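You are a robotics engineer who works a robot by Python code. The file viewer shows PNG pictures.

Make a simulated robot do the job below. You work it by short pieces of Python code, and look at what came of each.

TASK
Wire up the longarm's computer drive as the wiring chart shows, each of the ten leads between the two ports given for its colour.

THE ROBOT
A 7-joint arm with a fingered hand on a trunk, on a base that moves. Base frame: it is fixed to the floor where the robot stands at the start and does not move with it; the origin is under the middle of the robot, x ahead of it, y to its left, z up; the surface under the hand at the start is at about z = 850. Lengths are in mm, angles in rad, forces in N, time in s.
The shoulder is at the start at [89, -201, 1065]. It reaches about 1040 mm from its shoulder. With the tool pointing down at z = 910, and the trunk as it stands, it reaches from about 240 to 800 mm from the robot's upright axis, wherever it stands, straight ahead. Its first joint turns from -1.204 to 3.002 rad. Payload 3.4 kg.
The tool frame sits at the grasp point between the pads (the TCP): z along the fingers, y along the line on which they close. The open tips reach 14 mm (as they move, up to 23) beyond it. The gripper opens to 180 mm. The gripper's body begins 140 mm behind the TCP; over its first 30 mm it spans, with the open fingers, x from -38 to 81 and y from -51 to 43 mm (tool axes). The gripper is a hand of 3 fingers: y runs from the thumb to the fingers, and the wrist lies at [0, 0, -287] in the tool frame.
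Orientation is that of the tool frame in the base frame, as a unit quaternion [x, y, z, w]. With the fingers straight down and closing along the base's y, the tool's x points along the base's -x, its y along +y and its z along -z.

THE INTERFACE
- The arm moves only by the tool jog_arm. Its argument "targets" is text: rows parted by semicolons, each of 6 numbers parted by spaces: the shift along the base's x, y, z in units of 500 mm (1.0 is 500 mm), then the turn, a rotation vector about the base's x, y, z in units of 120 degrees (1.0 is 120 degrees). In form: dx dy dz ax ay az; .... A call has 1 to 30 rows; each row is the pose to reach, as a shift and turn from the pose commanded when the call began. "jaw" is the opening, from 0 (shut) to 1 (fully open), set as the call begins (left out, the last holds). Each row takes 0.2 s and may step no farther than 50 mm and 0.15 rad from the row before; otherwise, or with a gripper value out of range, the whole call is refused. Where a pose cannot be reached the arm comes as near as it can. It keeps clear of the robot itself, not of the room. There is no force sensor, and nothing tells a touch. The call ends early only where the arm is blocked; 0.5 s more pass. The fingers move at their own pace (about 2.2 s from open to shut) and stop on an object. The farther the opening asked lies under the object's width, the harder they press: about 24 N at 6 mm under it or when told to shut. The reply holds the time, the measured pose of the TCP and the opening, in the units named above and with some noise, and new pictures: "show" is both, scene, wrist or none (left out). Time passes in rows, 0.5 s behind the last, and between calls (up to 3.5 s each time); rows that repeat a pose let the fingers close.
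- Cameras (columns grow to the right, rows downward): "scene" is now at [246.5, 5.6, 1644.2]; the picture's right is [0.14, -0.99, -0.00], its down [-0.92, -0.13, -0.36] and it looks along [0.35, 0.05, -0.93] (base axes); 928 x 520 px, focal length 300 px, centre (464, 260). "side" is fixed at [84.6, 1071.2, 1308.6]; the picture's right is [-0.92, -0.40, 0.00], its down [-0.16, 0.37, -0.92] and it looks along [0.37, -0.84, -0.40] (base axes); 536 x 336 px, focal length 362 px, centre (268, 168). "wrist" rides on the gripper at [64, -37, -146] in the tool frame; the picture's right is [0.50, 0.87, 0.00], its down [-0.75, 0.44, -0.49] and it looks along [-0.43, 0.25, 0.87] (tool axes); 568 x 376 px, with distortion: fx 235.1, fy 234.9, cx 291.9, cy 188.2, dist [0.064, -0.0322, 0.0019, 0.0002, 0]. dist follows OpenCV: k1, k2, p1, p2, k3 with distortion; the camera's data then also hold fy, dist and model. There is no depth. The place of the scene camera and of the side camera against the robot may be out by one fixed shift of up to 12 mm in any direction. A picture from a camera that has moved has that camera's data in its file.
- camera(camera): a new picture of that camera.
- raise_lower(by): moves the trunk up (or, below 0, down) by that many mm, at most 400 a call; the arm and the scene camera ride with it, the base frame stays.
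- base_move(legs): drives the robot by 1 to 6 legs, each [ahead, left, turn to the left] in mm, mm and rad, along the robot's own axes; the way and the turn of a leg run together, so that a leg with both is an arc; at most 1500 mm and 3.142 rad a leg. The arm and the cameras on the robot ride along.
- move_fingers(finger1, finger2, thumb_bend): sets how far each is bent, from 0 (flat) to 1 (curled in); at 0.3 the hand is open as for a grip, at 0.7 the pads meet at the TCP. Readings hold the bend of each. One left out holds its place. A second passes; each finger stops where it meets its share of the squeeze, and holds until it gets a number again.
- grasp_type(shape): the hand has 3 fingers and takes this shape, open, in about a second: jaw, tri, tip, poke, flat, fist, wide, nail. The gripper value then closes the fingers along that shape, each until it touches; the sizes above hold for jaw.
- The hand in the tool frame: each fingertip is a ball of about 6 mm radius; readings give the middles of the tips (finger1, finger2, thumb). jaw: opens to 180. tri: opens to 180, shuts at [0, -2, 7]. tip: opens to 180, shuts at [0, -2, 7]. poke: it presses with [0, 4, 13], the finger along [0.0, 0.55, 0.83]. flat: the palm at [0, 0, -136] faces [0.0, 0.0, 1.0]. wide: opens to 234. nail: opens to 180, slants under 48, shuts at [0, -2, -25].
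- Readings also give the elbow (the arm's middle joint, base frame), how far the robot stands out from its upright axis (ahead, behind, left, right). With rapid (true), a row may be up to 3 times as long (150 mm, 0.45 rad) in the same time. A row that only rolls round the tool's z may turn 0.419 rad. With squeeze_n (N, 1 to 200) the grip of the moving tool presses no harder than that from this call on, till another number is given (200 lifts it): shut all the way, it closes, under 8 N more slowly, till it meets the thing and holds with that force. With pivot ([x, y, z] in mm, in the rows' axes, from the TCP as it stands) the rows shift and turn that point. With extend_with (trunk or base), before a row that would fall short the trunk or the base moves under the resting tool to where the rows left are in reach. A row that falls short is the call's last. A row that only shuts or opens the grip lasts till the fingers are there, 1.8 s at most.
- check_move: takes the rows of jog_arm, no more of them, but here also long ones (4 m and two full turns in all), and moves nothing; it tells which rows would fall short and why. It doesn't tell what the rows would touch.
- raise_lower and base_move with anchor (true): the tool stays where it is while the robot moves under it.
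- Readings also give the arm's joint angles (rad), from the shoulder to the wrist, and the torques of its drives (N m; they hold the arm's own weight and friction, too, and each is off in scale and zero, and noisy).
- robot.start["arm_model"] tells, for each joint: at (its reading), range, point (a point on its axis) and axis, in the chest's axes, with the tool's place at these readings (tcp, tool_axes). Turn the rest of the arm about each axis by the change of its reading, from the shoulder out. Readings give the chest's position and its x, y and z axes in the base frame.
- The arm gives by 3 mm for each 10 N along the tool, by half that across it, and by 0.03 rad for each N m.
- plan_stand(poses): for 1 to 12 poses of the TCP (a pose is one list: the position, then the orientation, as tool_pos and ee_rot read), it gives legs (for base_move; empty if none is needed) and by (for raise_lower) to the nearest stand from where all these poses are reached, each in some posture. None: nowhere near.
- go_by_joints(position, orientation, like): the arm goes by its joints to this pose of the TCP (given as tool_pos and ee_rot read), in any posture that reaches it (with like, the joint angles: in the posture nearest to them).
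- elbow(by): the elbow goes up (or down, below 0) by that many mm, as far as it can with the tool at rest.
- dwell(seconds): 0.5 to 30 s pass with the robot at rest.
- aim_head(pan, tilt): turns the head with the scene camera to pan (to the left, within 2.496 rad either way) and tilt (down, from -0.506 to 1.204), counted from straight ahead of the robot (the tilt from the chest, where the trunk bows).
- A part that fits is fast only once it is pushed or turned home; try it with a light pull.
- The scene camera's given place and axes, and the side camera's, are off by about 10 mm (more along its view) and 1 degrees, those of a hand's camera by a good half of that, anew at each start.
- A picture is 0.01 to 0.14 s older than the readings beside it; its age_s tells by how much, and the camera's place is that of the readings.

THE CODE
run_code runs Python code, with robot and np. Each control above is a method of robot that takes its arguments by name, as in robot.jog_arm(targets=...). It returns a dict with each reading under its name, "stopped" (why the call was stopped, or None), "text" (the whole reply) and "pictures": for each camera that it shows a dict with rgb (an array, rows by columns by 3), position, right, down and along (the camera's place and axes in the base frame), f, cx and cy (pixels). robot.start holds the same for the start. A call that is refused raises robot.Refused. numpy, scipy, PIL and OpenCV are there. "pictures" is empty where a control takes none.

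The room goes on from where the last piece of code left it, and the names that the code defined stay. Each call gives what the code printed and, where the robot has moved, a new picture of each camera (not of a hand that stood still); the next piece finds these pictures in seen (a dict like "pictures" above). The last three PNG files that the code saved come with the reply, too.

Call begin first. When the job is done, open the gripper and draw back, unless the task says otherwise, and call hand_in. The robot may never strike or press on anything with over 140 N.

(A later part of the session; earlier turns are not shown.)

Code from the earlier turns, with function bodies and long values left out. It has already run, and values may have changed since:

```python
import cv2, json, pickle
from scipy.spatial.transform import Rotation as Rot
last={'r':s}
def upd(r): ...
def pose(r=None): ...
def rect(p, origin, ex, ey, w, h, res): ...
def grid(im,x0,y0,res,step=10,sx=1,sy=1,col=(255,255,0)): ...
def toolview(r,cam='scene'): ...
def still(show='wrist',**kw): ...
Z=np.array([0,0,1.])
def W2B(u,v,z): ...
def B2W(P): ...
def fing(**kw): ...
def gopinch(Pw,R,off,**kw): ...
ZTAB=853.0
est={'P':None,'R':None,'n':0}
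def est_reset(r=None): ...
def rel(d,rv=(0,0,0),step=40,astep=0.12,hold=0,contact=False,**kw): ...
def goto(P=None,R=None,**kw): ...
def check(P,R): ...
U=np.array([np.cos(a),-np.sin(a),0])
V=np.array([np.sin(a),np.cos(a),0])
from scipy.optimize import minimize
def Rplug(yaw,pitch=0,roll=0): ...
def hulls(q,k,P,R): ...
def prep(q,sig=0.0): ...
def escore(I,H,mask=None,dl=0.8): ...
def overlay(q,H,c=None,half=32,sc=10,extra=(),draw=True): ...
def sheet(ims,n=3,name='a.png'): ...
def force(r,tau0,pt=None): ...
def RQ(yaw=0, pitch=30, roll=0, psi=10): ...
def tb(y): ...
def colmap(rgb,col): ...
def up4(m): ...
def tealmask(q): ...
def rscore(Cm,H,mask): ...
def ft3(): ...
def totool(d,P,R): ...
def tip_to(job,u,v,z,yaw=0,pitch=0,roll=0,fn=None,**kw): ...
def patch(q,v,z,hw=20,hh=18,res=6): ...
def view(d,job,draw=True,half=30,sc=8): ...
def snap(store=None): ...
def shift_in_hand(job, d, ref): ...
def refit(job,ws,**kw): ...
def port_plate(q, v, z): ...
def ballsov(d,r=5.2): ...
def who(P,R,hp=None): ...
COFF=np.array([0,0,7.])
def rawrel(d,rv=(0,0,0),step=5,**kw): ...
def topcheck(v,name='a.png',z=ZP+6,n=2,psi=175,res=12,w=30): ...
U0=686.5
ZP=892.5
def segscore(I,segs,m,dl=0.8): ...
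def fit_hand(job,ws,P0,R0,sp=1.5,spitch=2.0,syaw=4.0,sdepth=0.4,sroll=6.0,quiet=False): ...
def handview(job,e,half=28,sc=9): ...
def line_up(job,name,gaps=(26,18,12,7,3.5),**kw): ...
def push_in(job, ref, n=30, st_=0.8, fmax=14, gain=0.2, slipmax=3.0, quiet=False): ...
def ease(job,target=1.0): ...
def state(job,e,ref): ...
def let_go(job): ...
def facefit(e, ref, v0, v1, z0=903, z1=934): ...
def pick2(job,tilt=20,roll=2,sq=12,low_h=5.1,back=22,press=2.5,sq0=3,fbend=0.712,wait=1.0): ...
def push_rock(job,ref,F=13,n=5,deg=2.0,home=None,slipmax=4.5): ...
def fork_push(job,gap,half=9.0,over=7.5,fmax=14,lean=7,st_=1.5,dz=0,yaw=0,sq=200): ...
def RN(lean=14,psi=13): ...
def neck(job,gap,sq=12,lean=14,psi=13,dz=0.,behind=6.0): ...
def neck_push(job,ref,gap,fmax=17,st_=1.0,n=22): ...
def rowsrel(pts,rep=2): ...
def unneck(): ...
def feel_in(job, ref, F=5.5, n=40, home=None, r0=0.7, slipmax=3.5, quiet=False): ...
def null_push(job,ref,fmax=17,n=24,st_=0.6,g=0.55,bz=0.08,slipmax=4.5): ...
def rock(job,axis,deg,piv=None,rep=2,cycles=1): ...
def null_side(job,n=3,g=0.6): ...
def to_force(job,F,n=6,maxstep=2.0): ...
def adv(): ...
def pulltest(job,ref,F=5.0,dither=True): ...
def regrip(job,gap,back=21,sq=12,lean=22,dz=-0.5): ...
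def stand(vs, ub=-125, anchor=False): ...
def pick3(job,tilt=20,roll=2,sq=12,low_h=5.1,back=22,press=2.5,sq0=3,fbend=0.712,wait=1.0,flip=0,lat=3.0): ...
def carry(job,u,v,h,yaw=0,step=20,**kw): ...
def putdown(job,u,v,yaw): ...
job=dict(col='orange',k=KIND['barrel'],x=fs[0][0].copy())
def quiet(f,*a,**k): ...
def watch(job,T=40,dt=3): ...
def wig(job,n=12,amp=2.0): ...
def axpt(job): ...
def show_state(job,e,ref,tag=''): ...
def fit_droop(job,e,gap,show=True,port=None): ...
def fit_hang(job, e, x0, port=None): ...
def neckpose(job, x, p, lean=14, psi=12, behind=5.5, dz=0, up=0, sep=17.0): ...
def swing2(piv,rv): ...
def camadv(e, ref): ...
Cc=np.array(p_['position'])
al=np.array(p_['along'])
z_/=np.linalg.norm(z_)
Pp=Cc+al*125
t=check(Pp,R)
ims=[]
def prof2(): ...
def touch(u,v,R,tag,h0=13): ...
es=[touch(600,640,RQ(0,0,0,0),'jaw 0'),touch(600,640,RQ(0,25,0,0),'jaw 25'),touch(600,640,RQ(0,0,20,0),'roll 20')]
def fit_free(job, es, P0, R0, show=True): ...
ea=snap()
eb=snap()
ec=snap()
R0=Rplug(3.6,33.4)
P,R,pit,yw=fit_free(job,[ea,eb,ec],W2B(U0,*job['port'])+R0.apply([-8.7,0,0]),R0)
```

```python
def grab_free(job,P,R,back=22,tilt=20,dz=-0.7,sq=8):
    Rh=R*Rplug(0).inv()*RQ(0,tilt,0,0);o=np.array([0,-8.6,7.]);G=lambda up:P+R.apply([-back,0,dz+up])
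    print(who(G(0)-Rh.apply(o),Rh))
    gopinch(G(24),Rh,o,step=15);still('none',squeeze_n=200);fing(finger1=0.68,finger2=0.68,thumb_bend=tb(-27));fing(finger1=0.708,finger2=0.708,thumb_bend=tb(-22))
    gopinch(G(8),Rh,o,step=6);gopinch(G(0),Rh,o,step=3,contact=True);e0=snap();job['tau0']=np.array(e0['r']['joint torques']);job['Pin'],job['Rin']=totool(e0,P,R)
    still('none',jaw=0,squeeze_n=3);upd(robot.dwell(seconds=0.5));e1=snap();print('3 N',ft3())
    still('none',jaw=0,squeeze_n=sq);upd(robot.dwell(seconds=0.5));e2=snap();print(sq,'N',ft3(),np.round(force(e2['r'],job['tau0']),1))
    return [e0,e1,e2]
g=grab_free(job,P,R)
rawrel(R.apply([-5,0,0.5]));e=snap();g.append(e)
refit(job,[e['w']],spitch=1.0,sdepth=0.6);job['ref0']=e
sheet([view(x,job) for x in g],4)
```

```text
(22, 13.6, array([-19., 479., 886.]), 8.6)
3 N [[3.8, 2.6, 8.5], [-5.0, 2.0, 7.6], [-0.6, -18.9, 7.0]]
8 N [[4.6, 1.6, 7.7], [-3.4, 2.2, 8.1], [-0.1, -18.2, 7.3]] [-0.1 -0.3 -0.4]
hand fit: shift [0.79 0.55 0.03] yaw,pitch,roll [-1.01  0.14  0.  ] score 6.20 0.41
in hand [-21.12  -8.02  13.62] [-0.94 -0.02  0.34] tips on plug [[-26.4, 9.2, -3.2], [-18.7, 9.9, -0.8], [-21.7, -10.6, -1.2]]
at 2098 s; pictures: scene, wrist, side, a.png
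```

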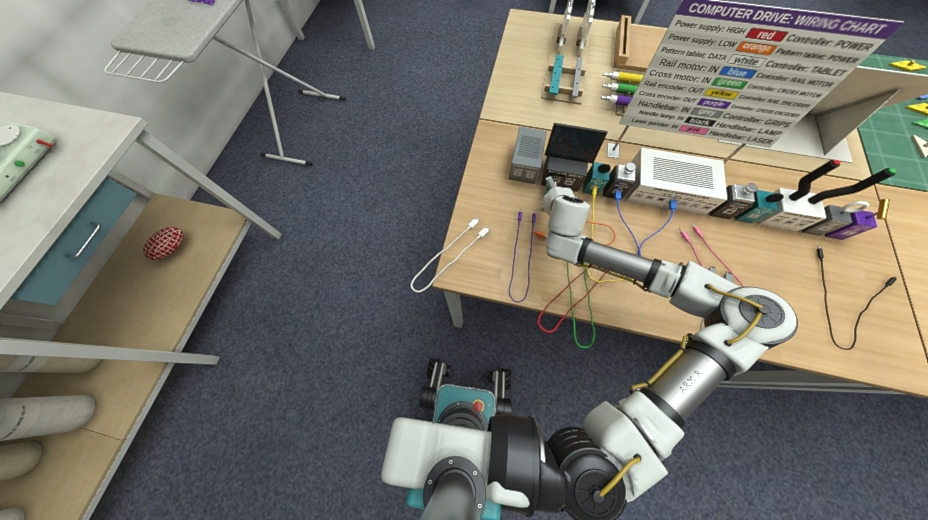

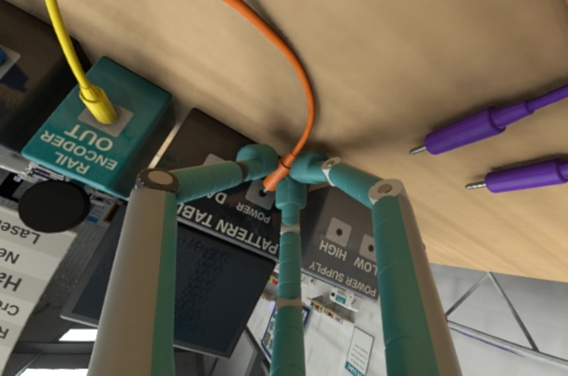

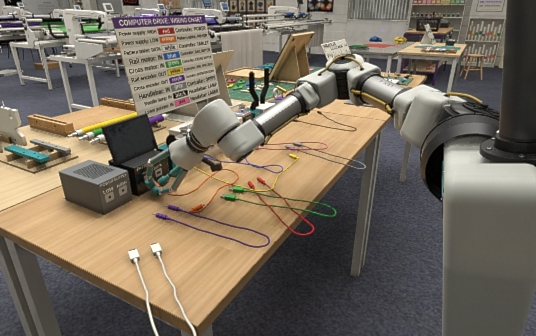

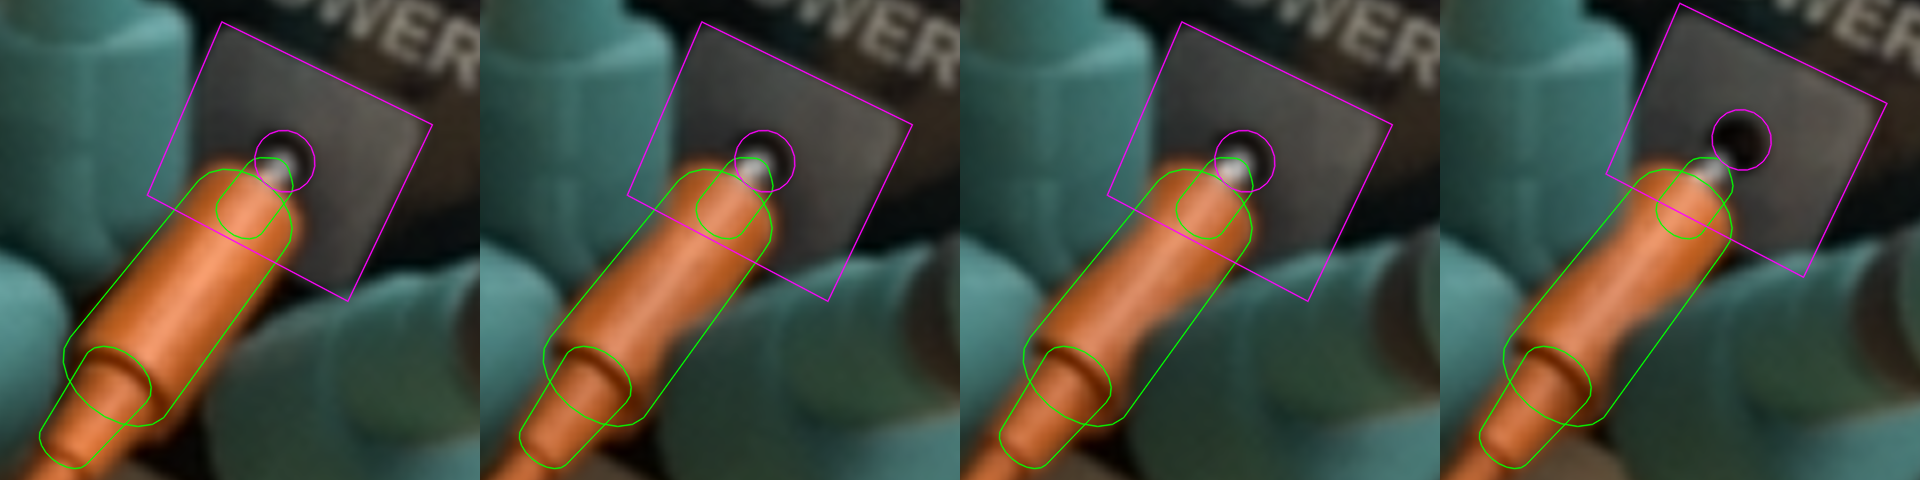

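```python
tip_to(job,U0-20,463.6,890,yaw=2,pitch=12,step=6)
es=line_up(job,'tabPOWER',gaps=(18,11))
e=snap();print(shift_in_hand(job,e,job['ref0']),ft3())
still('none',jaw=0,squeeze_n=13);upd(robot.dwell(seconds=0.5));e=snap();print(shift_in_hand(job,e,job['ref0']),ft3())
refit(job,[e['w']],spitch=1.0)
tip_to(job,U0-5,*job['port'],step=4);tip_to(job,U0-2.5,job['port'][0],job['port'][1]+0.4,step=3);ref=snap()
seq=push_in(job,ref,n=24,st_=1.0,fmax=10,gain=0.2,slipmax=2.2)
sheet([view(ref,job)]+[view(e,job,draw=False) for e in [seq[len(seq)//2],seq[-1]]],3);print(ft3())
```

```text
18 hole [464.21 891.74   0.98] held 0.48
11 hole [464.05 891.42   0.97] held 0.48
[ 0.02 -0.15  0.99] [[4.6, 1.6, 7.7], [-3.4, 2.2, 8.1], [-0.1, -18.2, 7.3]]
[0.56 0.07 0.98] [[4.6, 1.6, 7.7], [-3.8, 1.9, 7.3], [-0.6, -17.0, 5.5]]
hand fit: shift [0.16 0.24 0.04] yaw,pitch,roll [ 1.14 -1.34 -0.  ] score 6.25 0.45
in hand [-21.13  -7.4   13.97] [-0.93  0.    0.36] tips on plug [[-26.2, 9.1, -3.5], [-18.5, 9.3, -0.1], [-22.2, -9.5, 0.5]]
cmd -1.4 depth -1.3 slip 0.0 (1.00) F [ 0.4 -0.  -0.4] v,z [0.1 0.2]
cmd -0.4 depth -0.3 slip 0.0 (1.00) F [ 0.3  0.1 -0.5] v,z [0.1 0.2]
cmd 0.6 depth 0.3 slip 0.1 (0.99) F [-0.3 -0.2  0.3] v,z [0.1 0.2]
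cmd 1.6 depth 0.8 slip 0.2 (0.99) F [-1.6 -0.3  0.5] v,z [0.1 0.2]
cmd 2.6 depth 1.7 slip 0.4 (0.99) F [-1.6 -0.3 -0.3] v,z [0.1 0.2]
cmd 3.6 depth 1.7 slip 0.6 (0.99) F [-3.8 -0.4  0.2] v,z [0.1 0.2]
cmd 4.6 depth 2.1 slip 0.8 (0.98) F [-5.   0.  -0.1] v,z [0.1 0.2]
cmd 5.6 depth 2.6 slip 0.9 (0.99) F [-6.1 -0.1  0.1] v,z [0.1 0.2]
cmd 6.6 depth 3.8 slip 0.9 (0.98) F [-5.5  0.2 -0.5] v,z [0.1 0.2]
cmd 7.6 depth 3.5 slip 1.2 (0.98) F [-8.3  0.1  0.3] v,z [0.1 0.2]
cmd 8.6 depth 4.4 slip 1.3 (0.98) F [-8.5 -0.2 -0.1] v,z [0.1 0.2]
cmd 9.6 depth 4.6 slip 1.5 (0.97) F [-10.1  -0.7   0.5] v,z [0.1 0.2]
end: force peak 10.1 depth 4.6
[[4.6, 1.6, 7.7], [-2.6, 2.2, 6.5], [0.1, -16.8, 7.3]]
at 2115 s; pictures: scene, wrist, side, a.png
```

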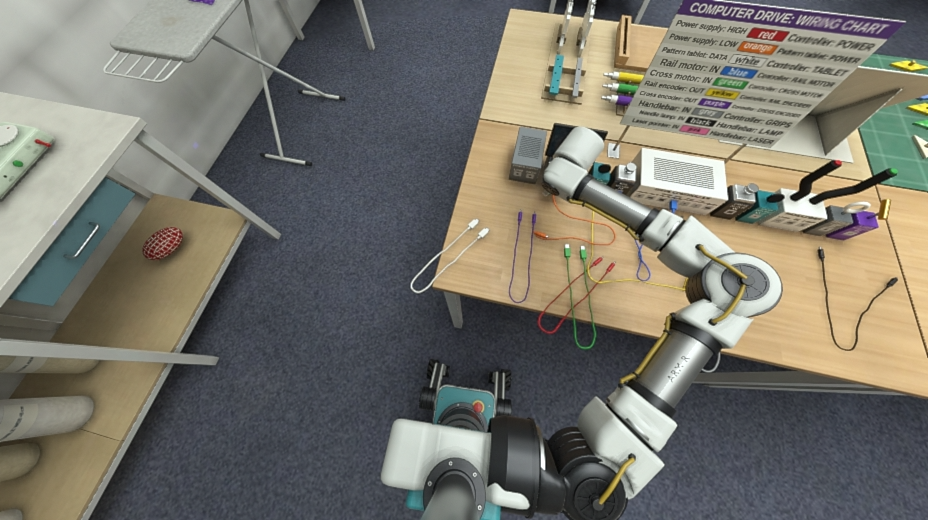

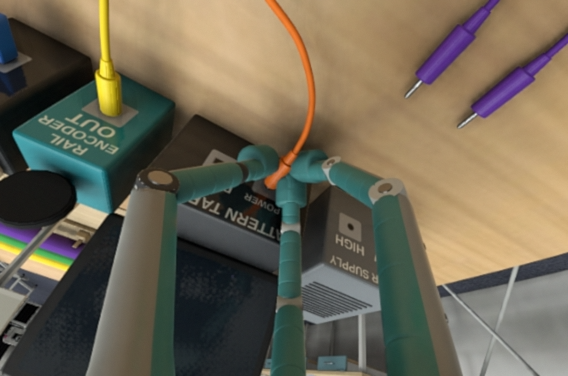

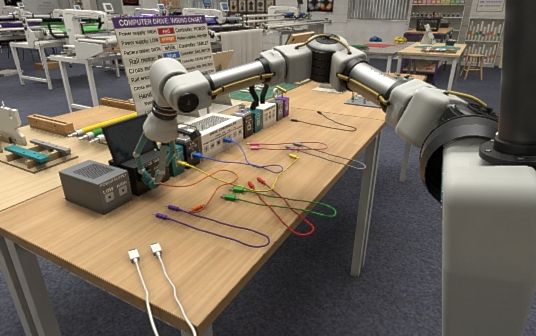

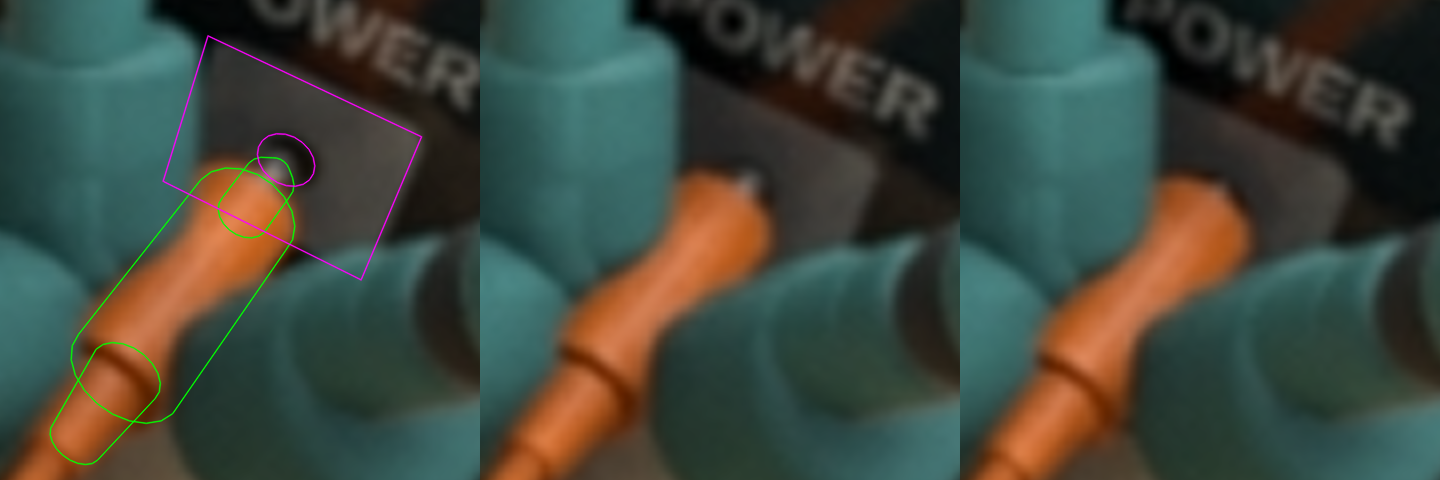

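```python
piv=W2B(U0,job['port'][0],job['port'][1]+0.3);seq=[]
rowsrel([V*0.7,Z*0.7,-V*0.7,-Z*0.7,0*V],2);e=snap();seq.append(e);show_state(job,e,ref,'circle')
to_force(job,10.5,n=3);e=snap();show_state(job,e,ref,'push')
e=rock(job,V,1.5,piv);seq.append(e);show_state(job,e,ref,'pitch')
to_force(job,10.5,n=3);e=snap();show_state(job,e,ref,'push')
e=rock(job,Z,1.5,piv);seq.append(e);show_state(job,e,ref,'yaw')
sheet([view(e,job,draw=False) for e in seq],3)
```

```text
circle F [-8.7 -0.5 -0.5] slip 1.6 depth 5.1 [[4.6, 1.6, 7.7], [-2.6, 2.2, 6.5], [0.1, -16.8, 7.3]]
push F [-12.   -0.    0.6] slip 2.0 depth 4.2 [[5.6, 1.8, 7.6], [-2.6, 2.2, 6.5], [0.4, -16.5, 5.5]]
pitch F [-11.1  -0.7   0.8] slip 2.0 depth 4.6 [[5.6, 1.8, 7.6], [-3.0, 1.3, 6.9], [0.5, -16.7, 6.9]]
push F [-10.9  -1.1   1. ] slip 2.0 depth 4.6 [[5.6, 1.8, 7.6], [-3.0, 1.3, 6.9], [0.5, -16.7, 6.9]]
yaw F [-10.6  -0.3   0.5] slip 2.2 depth 4.6 [[5.6, 1.8, 7.6], [-2.2, 1.0, 7.3], [-0.8, -16.7, 6.1]]
at 2123 s; pictures: scene, wrist, side, a.png
```

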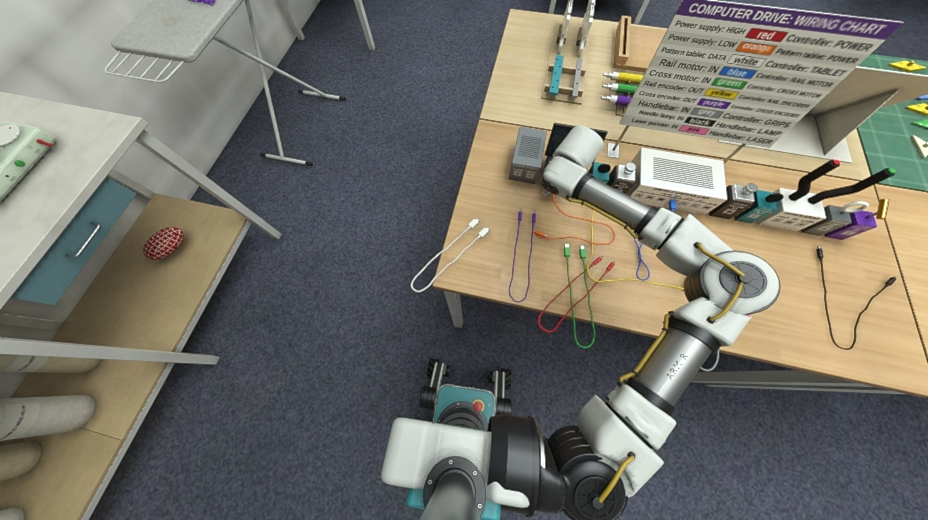

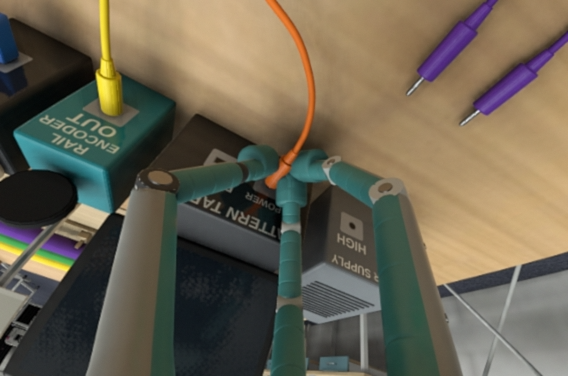

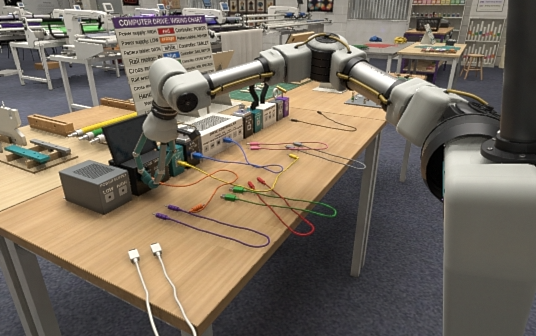

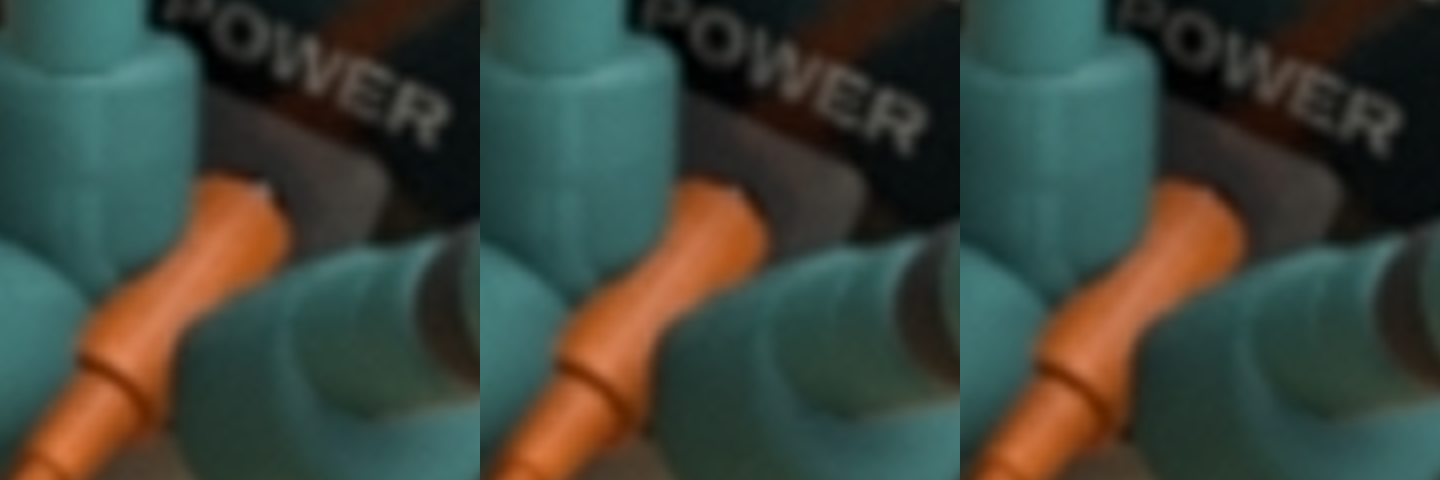

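```python
seq=[]
e=rock(job,U,4,piv);seq.append(e);f,sl,dp=show_state(job,e,ref,'twist4')
to_force(job,12.5,n=3);e=snap();f,sl,dp=show_state(job,e,ref,'push')
if sl<3.2:
    e=rock(job,U,7,piv);seq.append(e);f,sl,dp=show_state(job,e,ref,'twist7')
print(who(est['P']+U*0.3*f[0],est['R']))
sheet([view(e,job,draw=False) for e in seq],3)
```

```text
twist4 F [-9.3 -1.3  1.4] slip 2.3 depth 4.9 [[5.6, 1.8, 7.6], [-2.2, 0.6, 7.4], [-0.8, -16.7, 6.1]]
push F [-12.   -0.1   0.9] slip 2.7 depth 4.8 [[5.6, 1.8, 7.6], [-2.3, 1.9, 6.9], [-0.8, -16.7, 6.1]]
twist7 F [-7.2 -0.4  1.2] slip 3.6 depth 5.5 [[6.0, 2.0, 8.0], [-2.1, 1.2, 6.5], [-0.1, -16.9, 6.7]]
(30, 3.0, array([ -9., 488., 937.]), 29.0)
at 2128 s; pictures: scene, wrist, side, a.png
```

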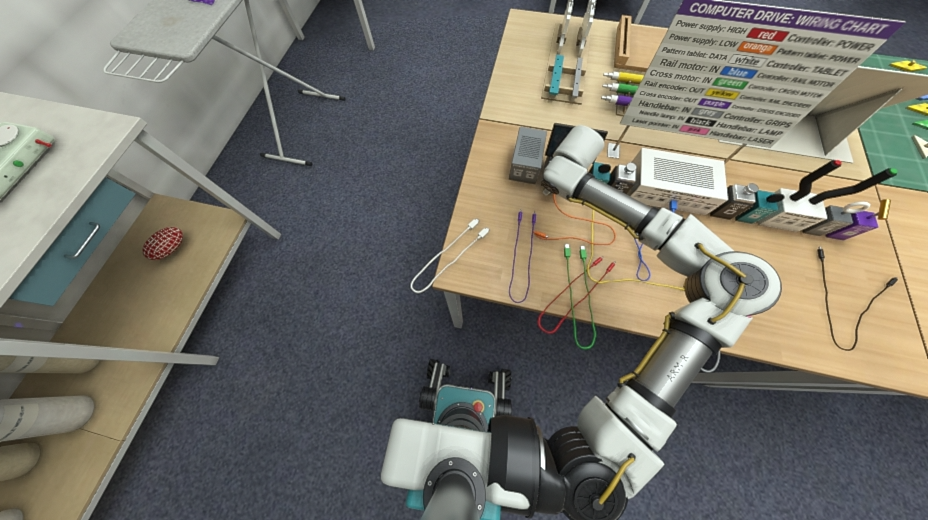

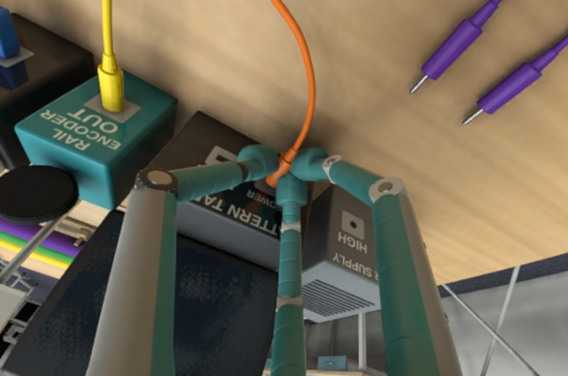

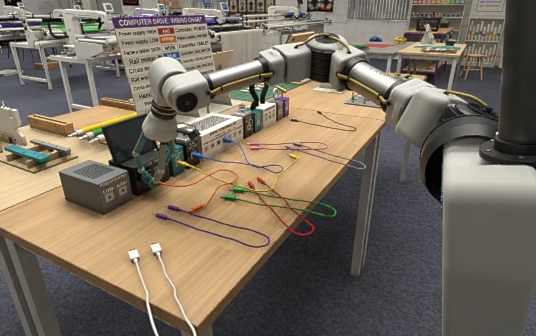

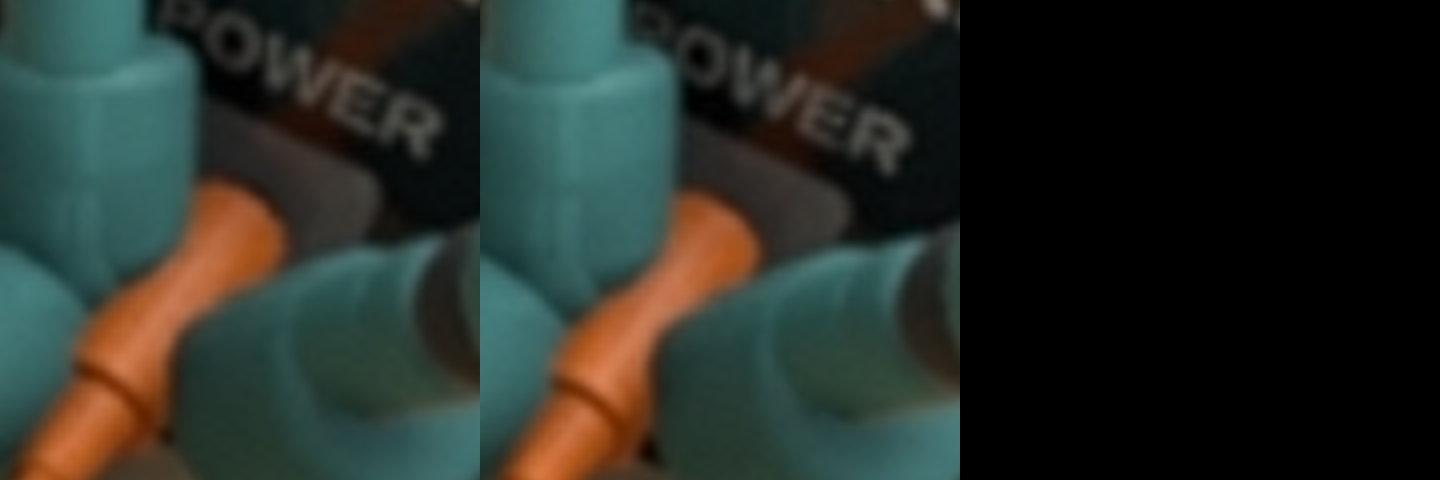

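```python
print(ease(job,0.5))
def release():
    still('none',squeeze_n=200);fing(finger1=0.685,finger2=0.685,thumb_bend=0.615)
    rel(-U*10+Z*24,step=8,contact=True);fing(finger1=0.665,finger2=0.665,thumb_bend=0.6);rel(-U*15+Z*8,contact=True);est_reset(still('none'))
release()
im=topcheck(463.5,z=ZP+1,name='b.png')
```

```text
[ 2.05 -0.19  2.15]
at 2142 s; pictures: scene, wrist, side, b.png
```

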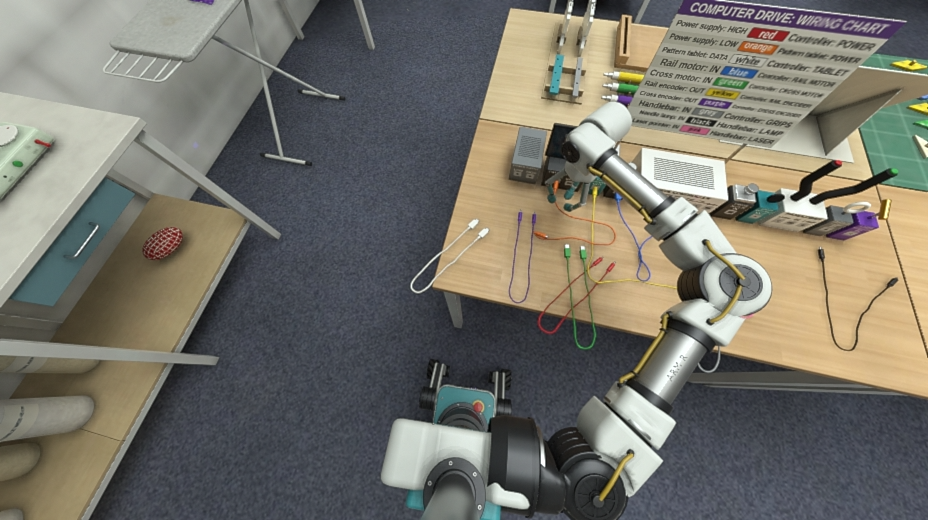

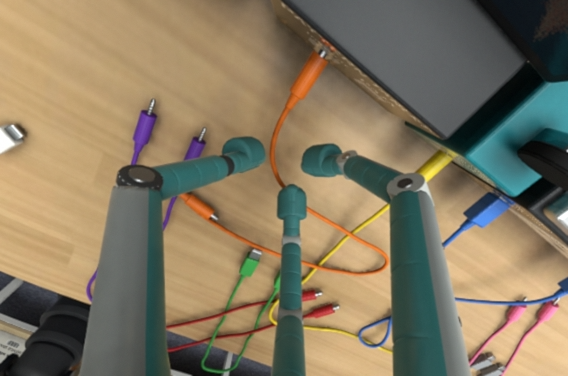

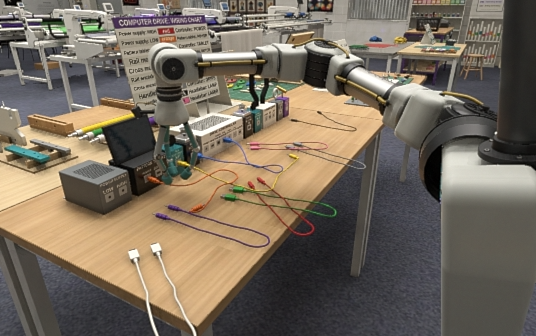

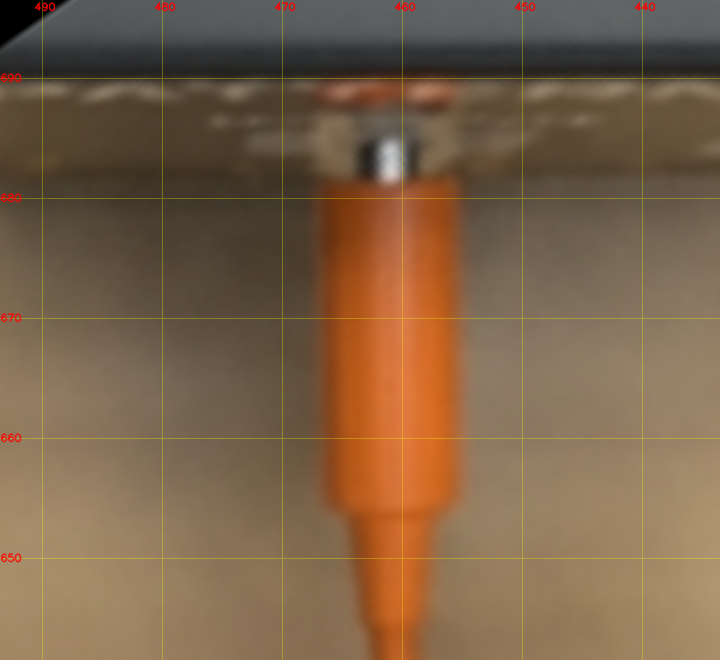

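```python
gopinch(W2B(U0-82,443,925),RQ(0,3,0,90),COFF)
print(job['port'])
es=neck(job,3.7,sq=11,dz=-1.8,lean=16,behind=4.5);ref=es[-1];print(null_side(job));seq=[ref];P0=est['P'].copy()
for F in(5,10,14,18):
    to_force(job,F,n=5);print(F,adv(),ft3())
    if abs(ft3()[2][1]-job['ty'])>4: break
sheet([overlay(e['q'],[],c=(280,178),half=34,sc=6,extra=ballsov(e)) for e in [es[2]]+seq],3)
```

```text
(np.float64(464.13111561276025), np.float64(891.5785860586911))
fit [667.4  463.18   0.67] 0.45 [[6.8, 4.2, 7.3], [-8.2, 4.1, 7.4], [0.2, -18.3, 6.2]]
fit [667.1  462.22   1.52] 0.5
shut [[5.8, -0.9, 7.8], [-1.5, 2.3, 7.2], [1.0, -13.0, 7.2]] [-3.4 -0.6 -0.6]
[-4.8  0.2  0. ]
5 F [-4.5  0.1 -0.3] slip 0.1 moved -1.6 [[5.8, -0.9, 7.8], [-1.5, 2.3, 7.2], [1.0, -13.0, 7.2]]
10 F [-9.2 -0.2  0.3] slip 0.7 moved -0.6 [[6.9, -0.2, 8.0], [-0.9, 2.1, 6.7], [1.0, -13.0, 7.2]]
14 F [-13.5  -1.    0.5] slip 2.6 moved 0.0 [[9.6, -1.0, 8.1], [2.5, 1.8, 6.0], [1.0, -13.0, 7.2]]
18 F [-17.7  -0.4   1.7] slip 3.0 moved 3.2 [[11.4, -2.4, 9.3], [6.8, 1.4, 4.5], [1.0, -13.0, 7.2]]
at 2168 s; pictures: scene, wrist, side, a.png
```

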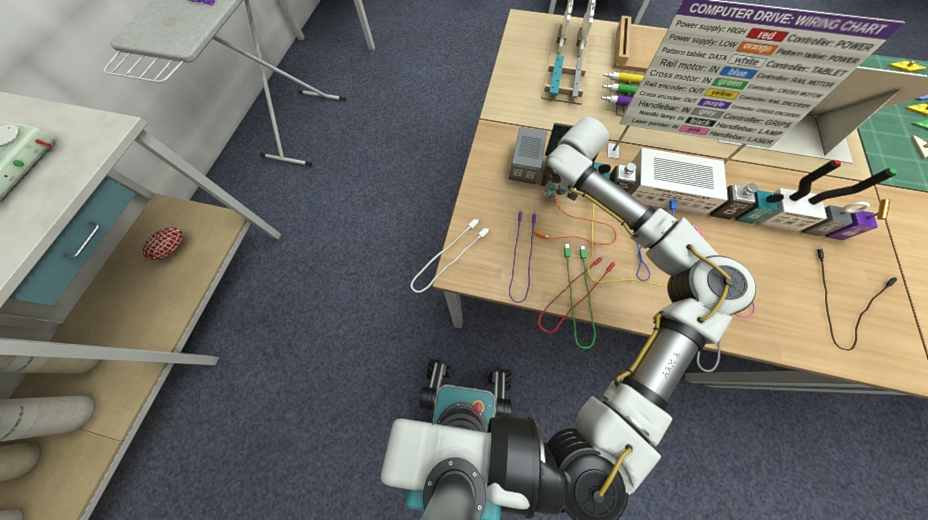

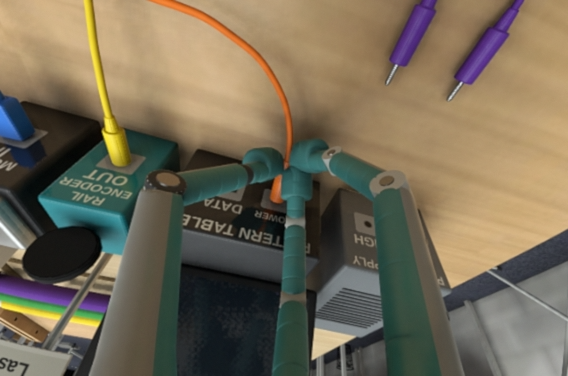

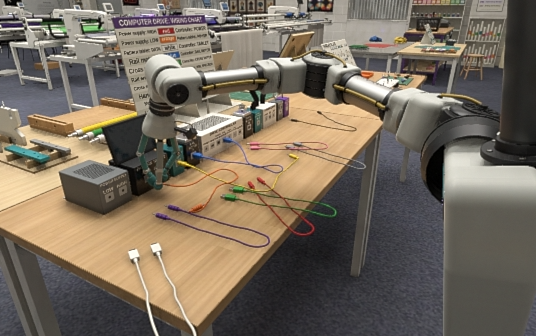

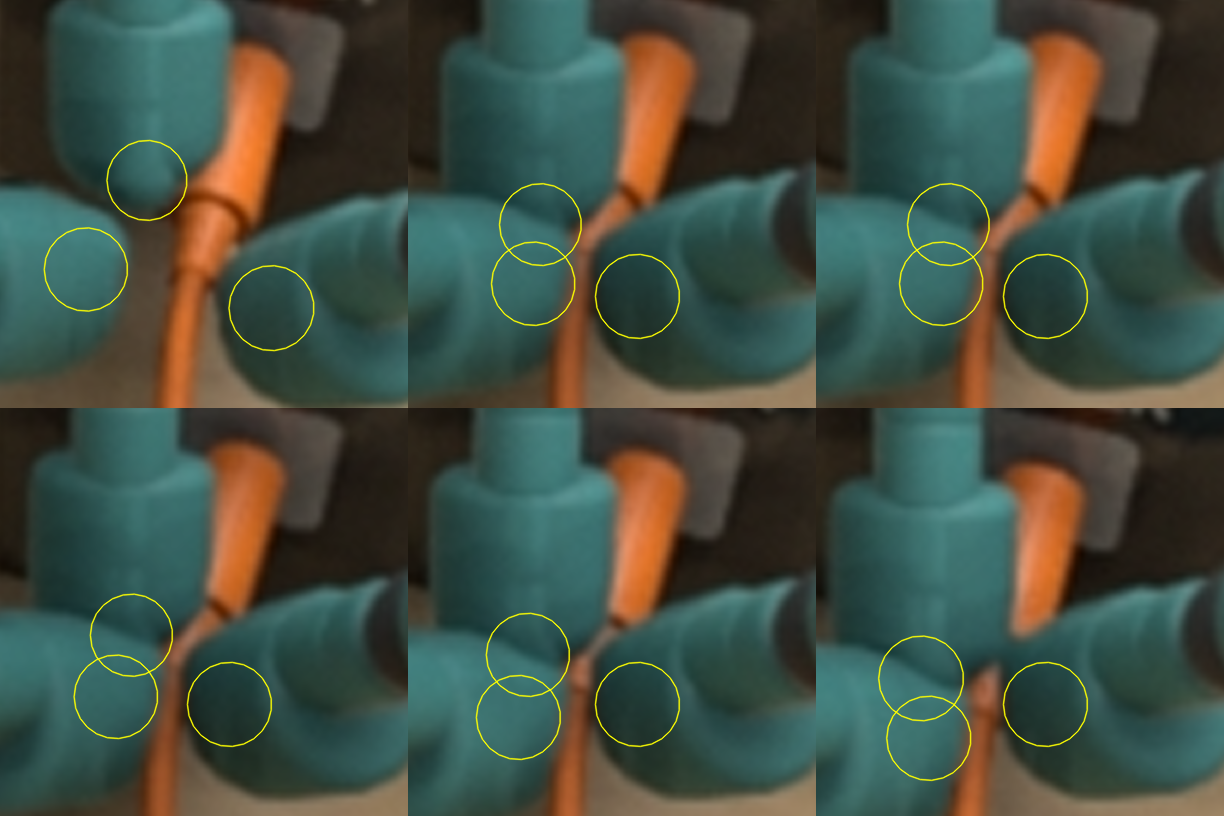

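```python
def gapimg(job,e,tag=''):
    # rectified on the face: plate and the plug's front
    im=patch(e['q'],job['port'][0],ZP,hw=20,hh=18,res=8);return np.ascontiguousarray((255*(im/255.)**0.6).astype(np.uint8))
seq=[snap()]
for d_ in(-V*1.2,-V*1.0,Z*1.0,-Z*2.0,Z*1.0):
    rawrel(d_);print(np.round(B2W(d_),1),adv(),ft3())
sheet([overlay(e['q'],[],c=(280,185),half=28,sc=7,draw=False) for e in seq],3)
```

```text
[ 0.  -1.2  0. ] F [-17.2  -0.2   1.1] slip 3.1 moved 3.2 [[11.4, -2.4, 9.3], [6.8, 1.4, 4.5], [1.0, -13.0, 7.2]]
[ 0. -1.  0.] F [-15.5   0.8   0.9] slip 3.1 moved 3.7 [[11.4, -2.4, 9.3], [6.8, 1.4, 4.5], [1.0, -13.0, 7.2]]
[0. 0. 1.] F [-15.    0.8  -1.2] slip 3.3 moved 3.8 [[11.4, -2.4, 9.3], [6.8, 1.4, 4.5], [1.0, -13.0, 7.2]]
[ 0.  0. -2.] F [-16.8   0.1   1.9] slip 3.2 moved 3.3 [[11.4, -2.4, 9.3], [6.8, 1.4, 4.5], [1.0, -13.0, 7.2]]
[0. 0. 1.] F [-14.6  -0.    0.8] slip 3.1 moved 4.1 [[11.4, -2.4, 9.3], [6.8, 1.4, 4.5], [1.0, -13.0, 7.2]]
at 2172 s; pictures: scene, wrist, side, a.png
```

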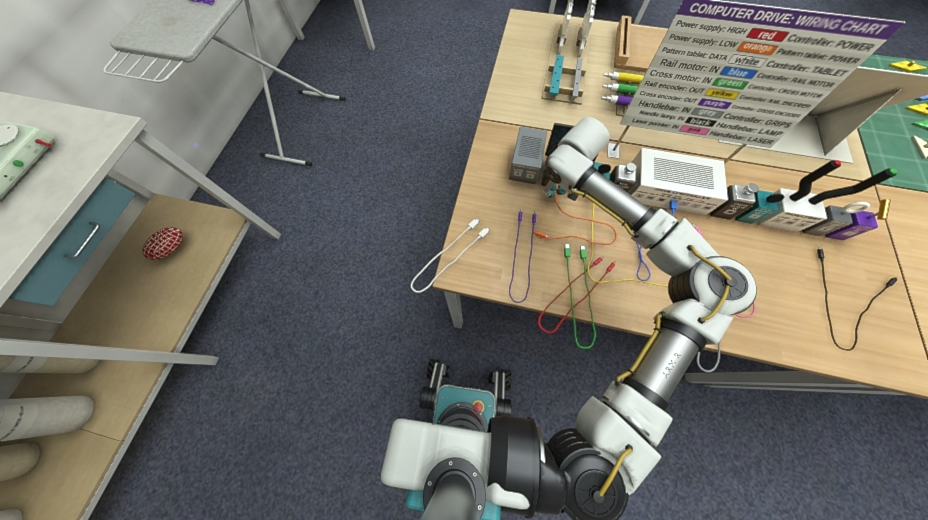

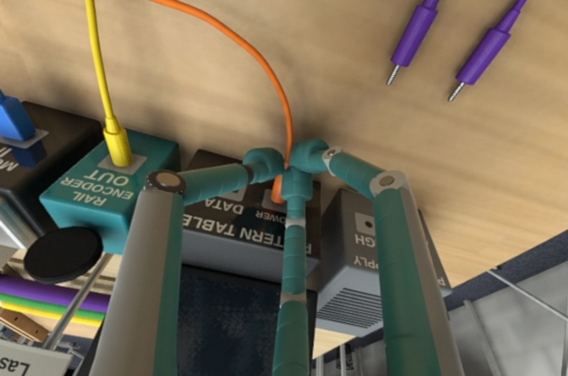

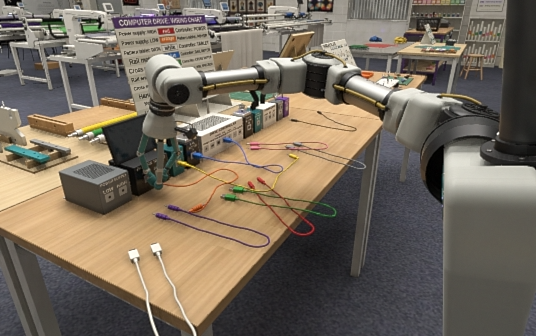

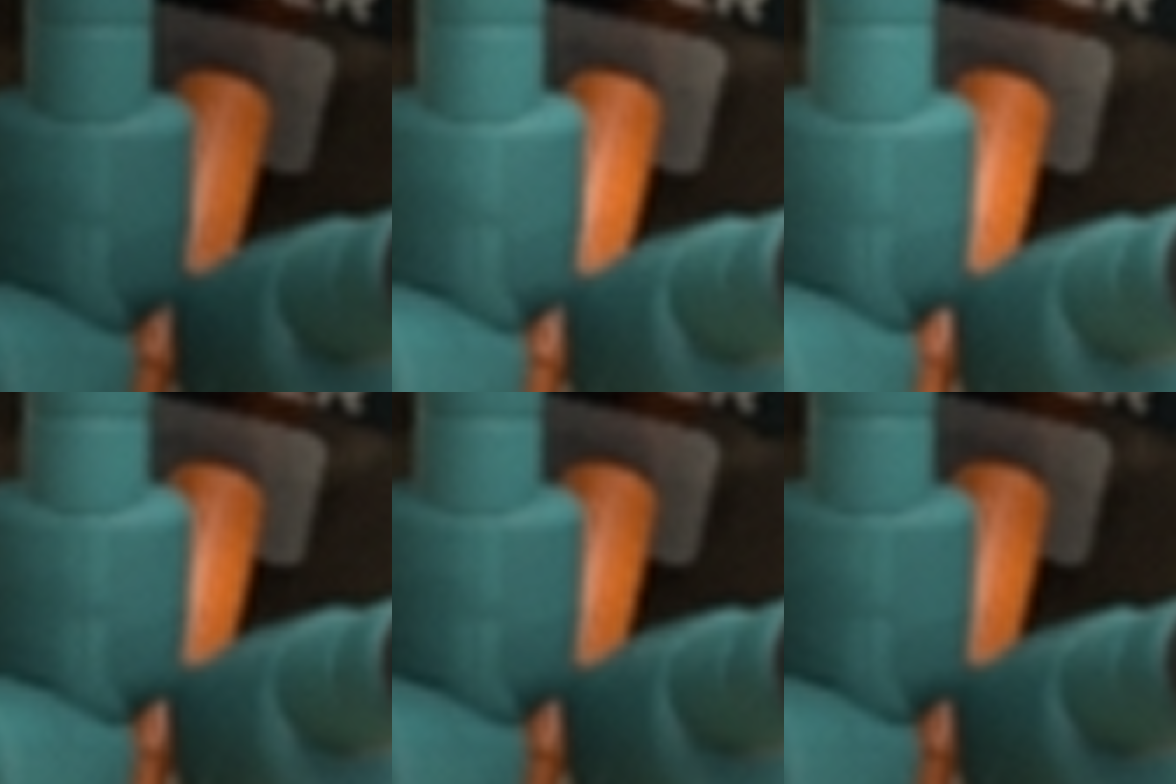

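```python
piv=W2B(U0,job['x'][1],892.2);seq=[snap()]
for it in range(3):
    f=to_force(job,20,n=4);print('push ',adv(),ft3(),who(est['P']+U*0.3*f[0],est['R']))
    rock(job,U,7.5,piv);print('twist',adv(),ft3())
    if abs(ft3()[2][1]-job['ty'])>4: break
sheet([overlay(e['q'],[],c=(280,185),half=28,sc=6,draw=False) for e in seq],4)
```

```text
push  F [-19.9   0.    0.9] slip 3.4 moved 4.0 [[12.4, -1.7, 9.0], [6.5, 0.8, 3.6], [1.0, -13.0, 7.2]] (32, 7.0, array([-11., 476., 944.]), 24.3)
twist F [-19.5  -0.1   1.3] slip 3.7 moved 3.8 [[12.4, -1.7, 9.0], [6.9, 1.0, 4.0], [1.0, -13.0, 7.2]]
push  F [-19.5  -0.1   1.6] slip 3.7 moved 3.8 [[12.4, -1.7, 9.0], [6.9, 1.0, 4.0], [1.0, -13.0, 7.2]] (32, 7.2, array([-11., 476., 944.]), 24.3)
twist F [-19.3  -0.5   1.6] slip 4.4 moved 3.2 [[12.4, -1.7, 9.0], [7.0, 0.6, 3.8], [1.0, -13.0, 7.2]]
push  F [-19.5  -0.6   1.9] slip 4.4 moved 3.1 [[12.4, -1.7, 9.0], [7.0, 0.6, 3.8], [1.0, -13.0, 7.2]] (32, 7.2, array([-11., 476., 944.]), 24.3)
twist F [-17.4  -0.5   1.9] slip 4.4 moved 3.9 [[12.4, -1.7, 9.0], [6.7, 1.0, 3.3], [1.0, -13.0, 7.2]]
at 2181 s; pictures: scene, wrist, side, a.png
```

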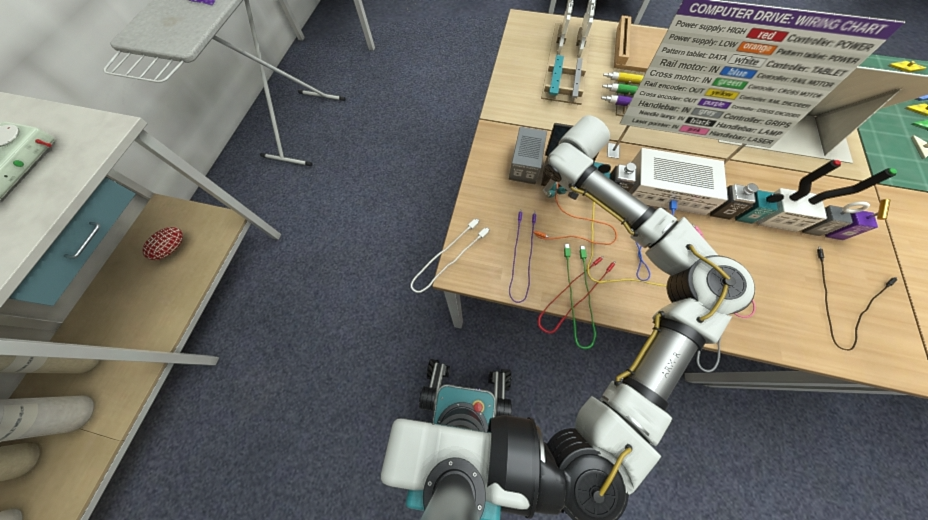

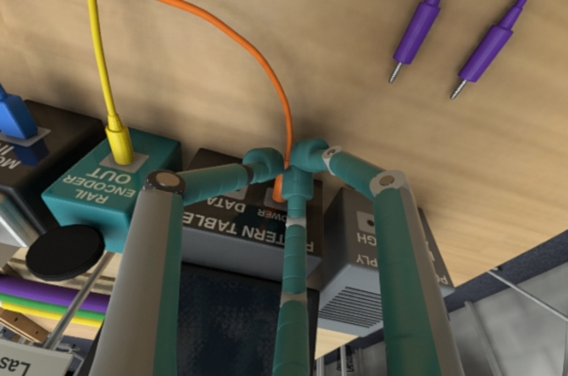

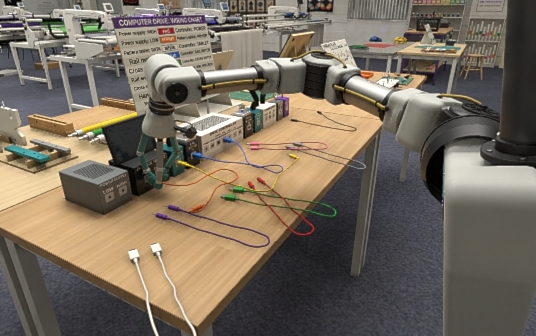

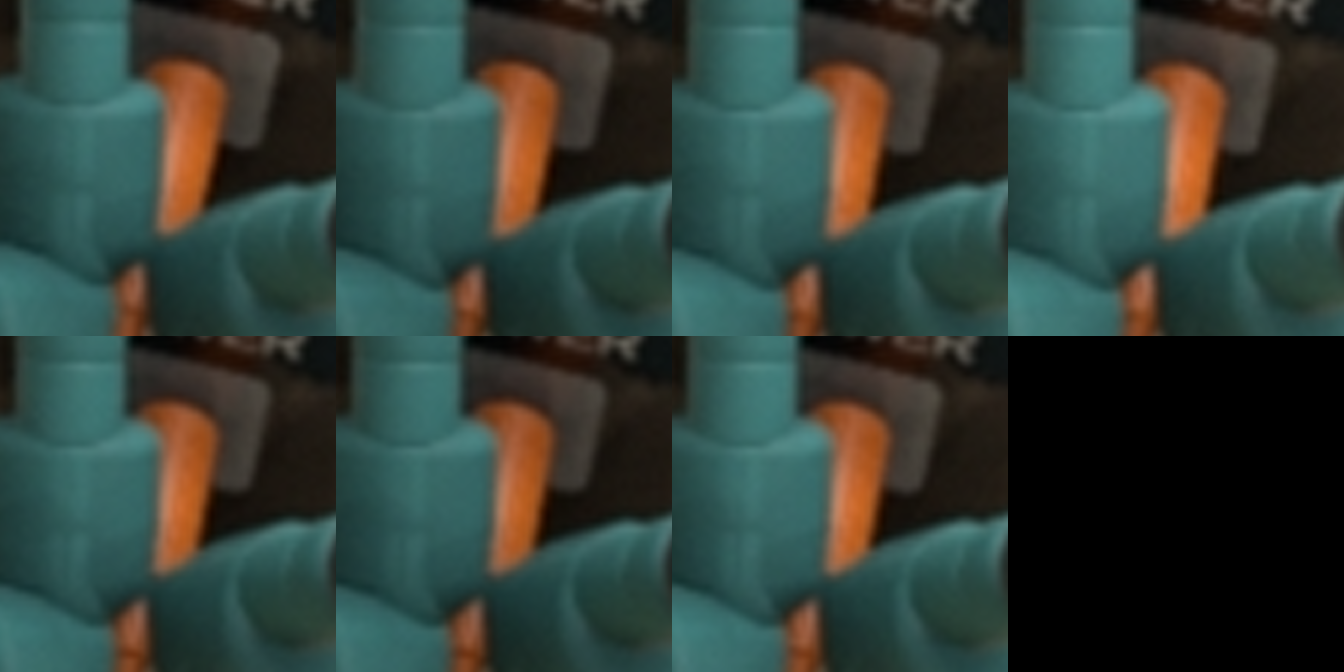

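```python
print(ease(job,0));unneck();rel(-U*15+Z*8,contact=True);est_reset(still('none'))
im=topcheck(463.5,z=ZP+1,name='b.png')
```

```text
[-0.26 -1.03  1.31]
at 2194 s; pictures: scene, wrist, side, b.png
```

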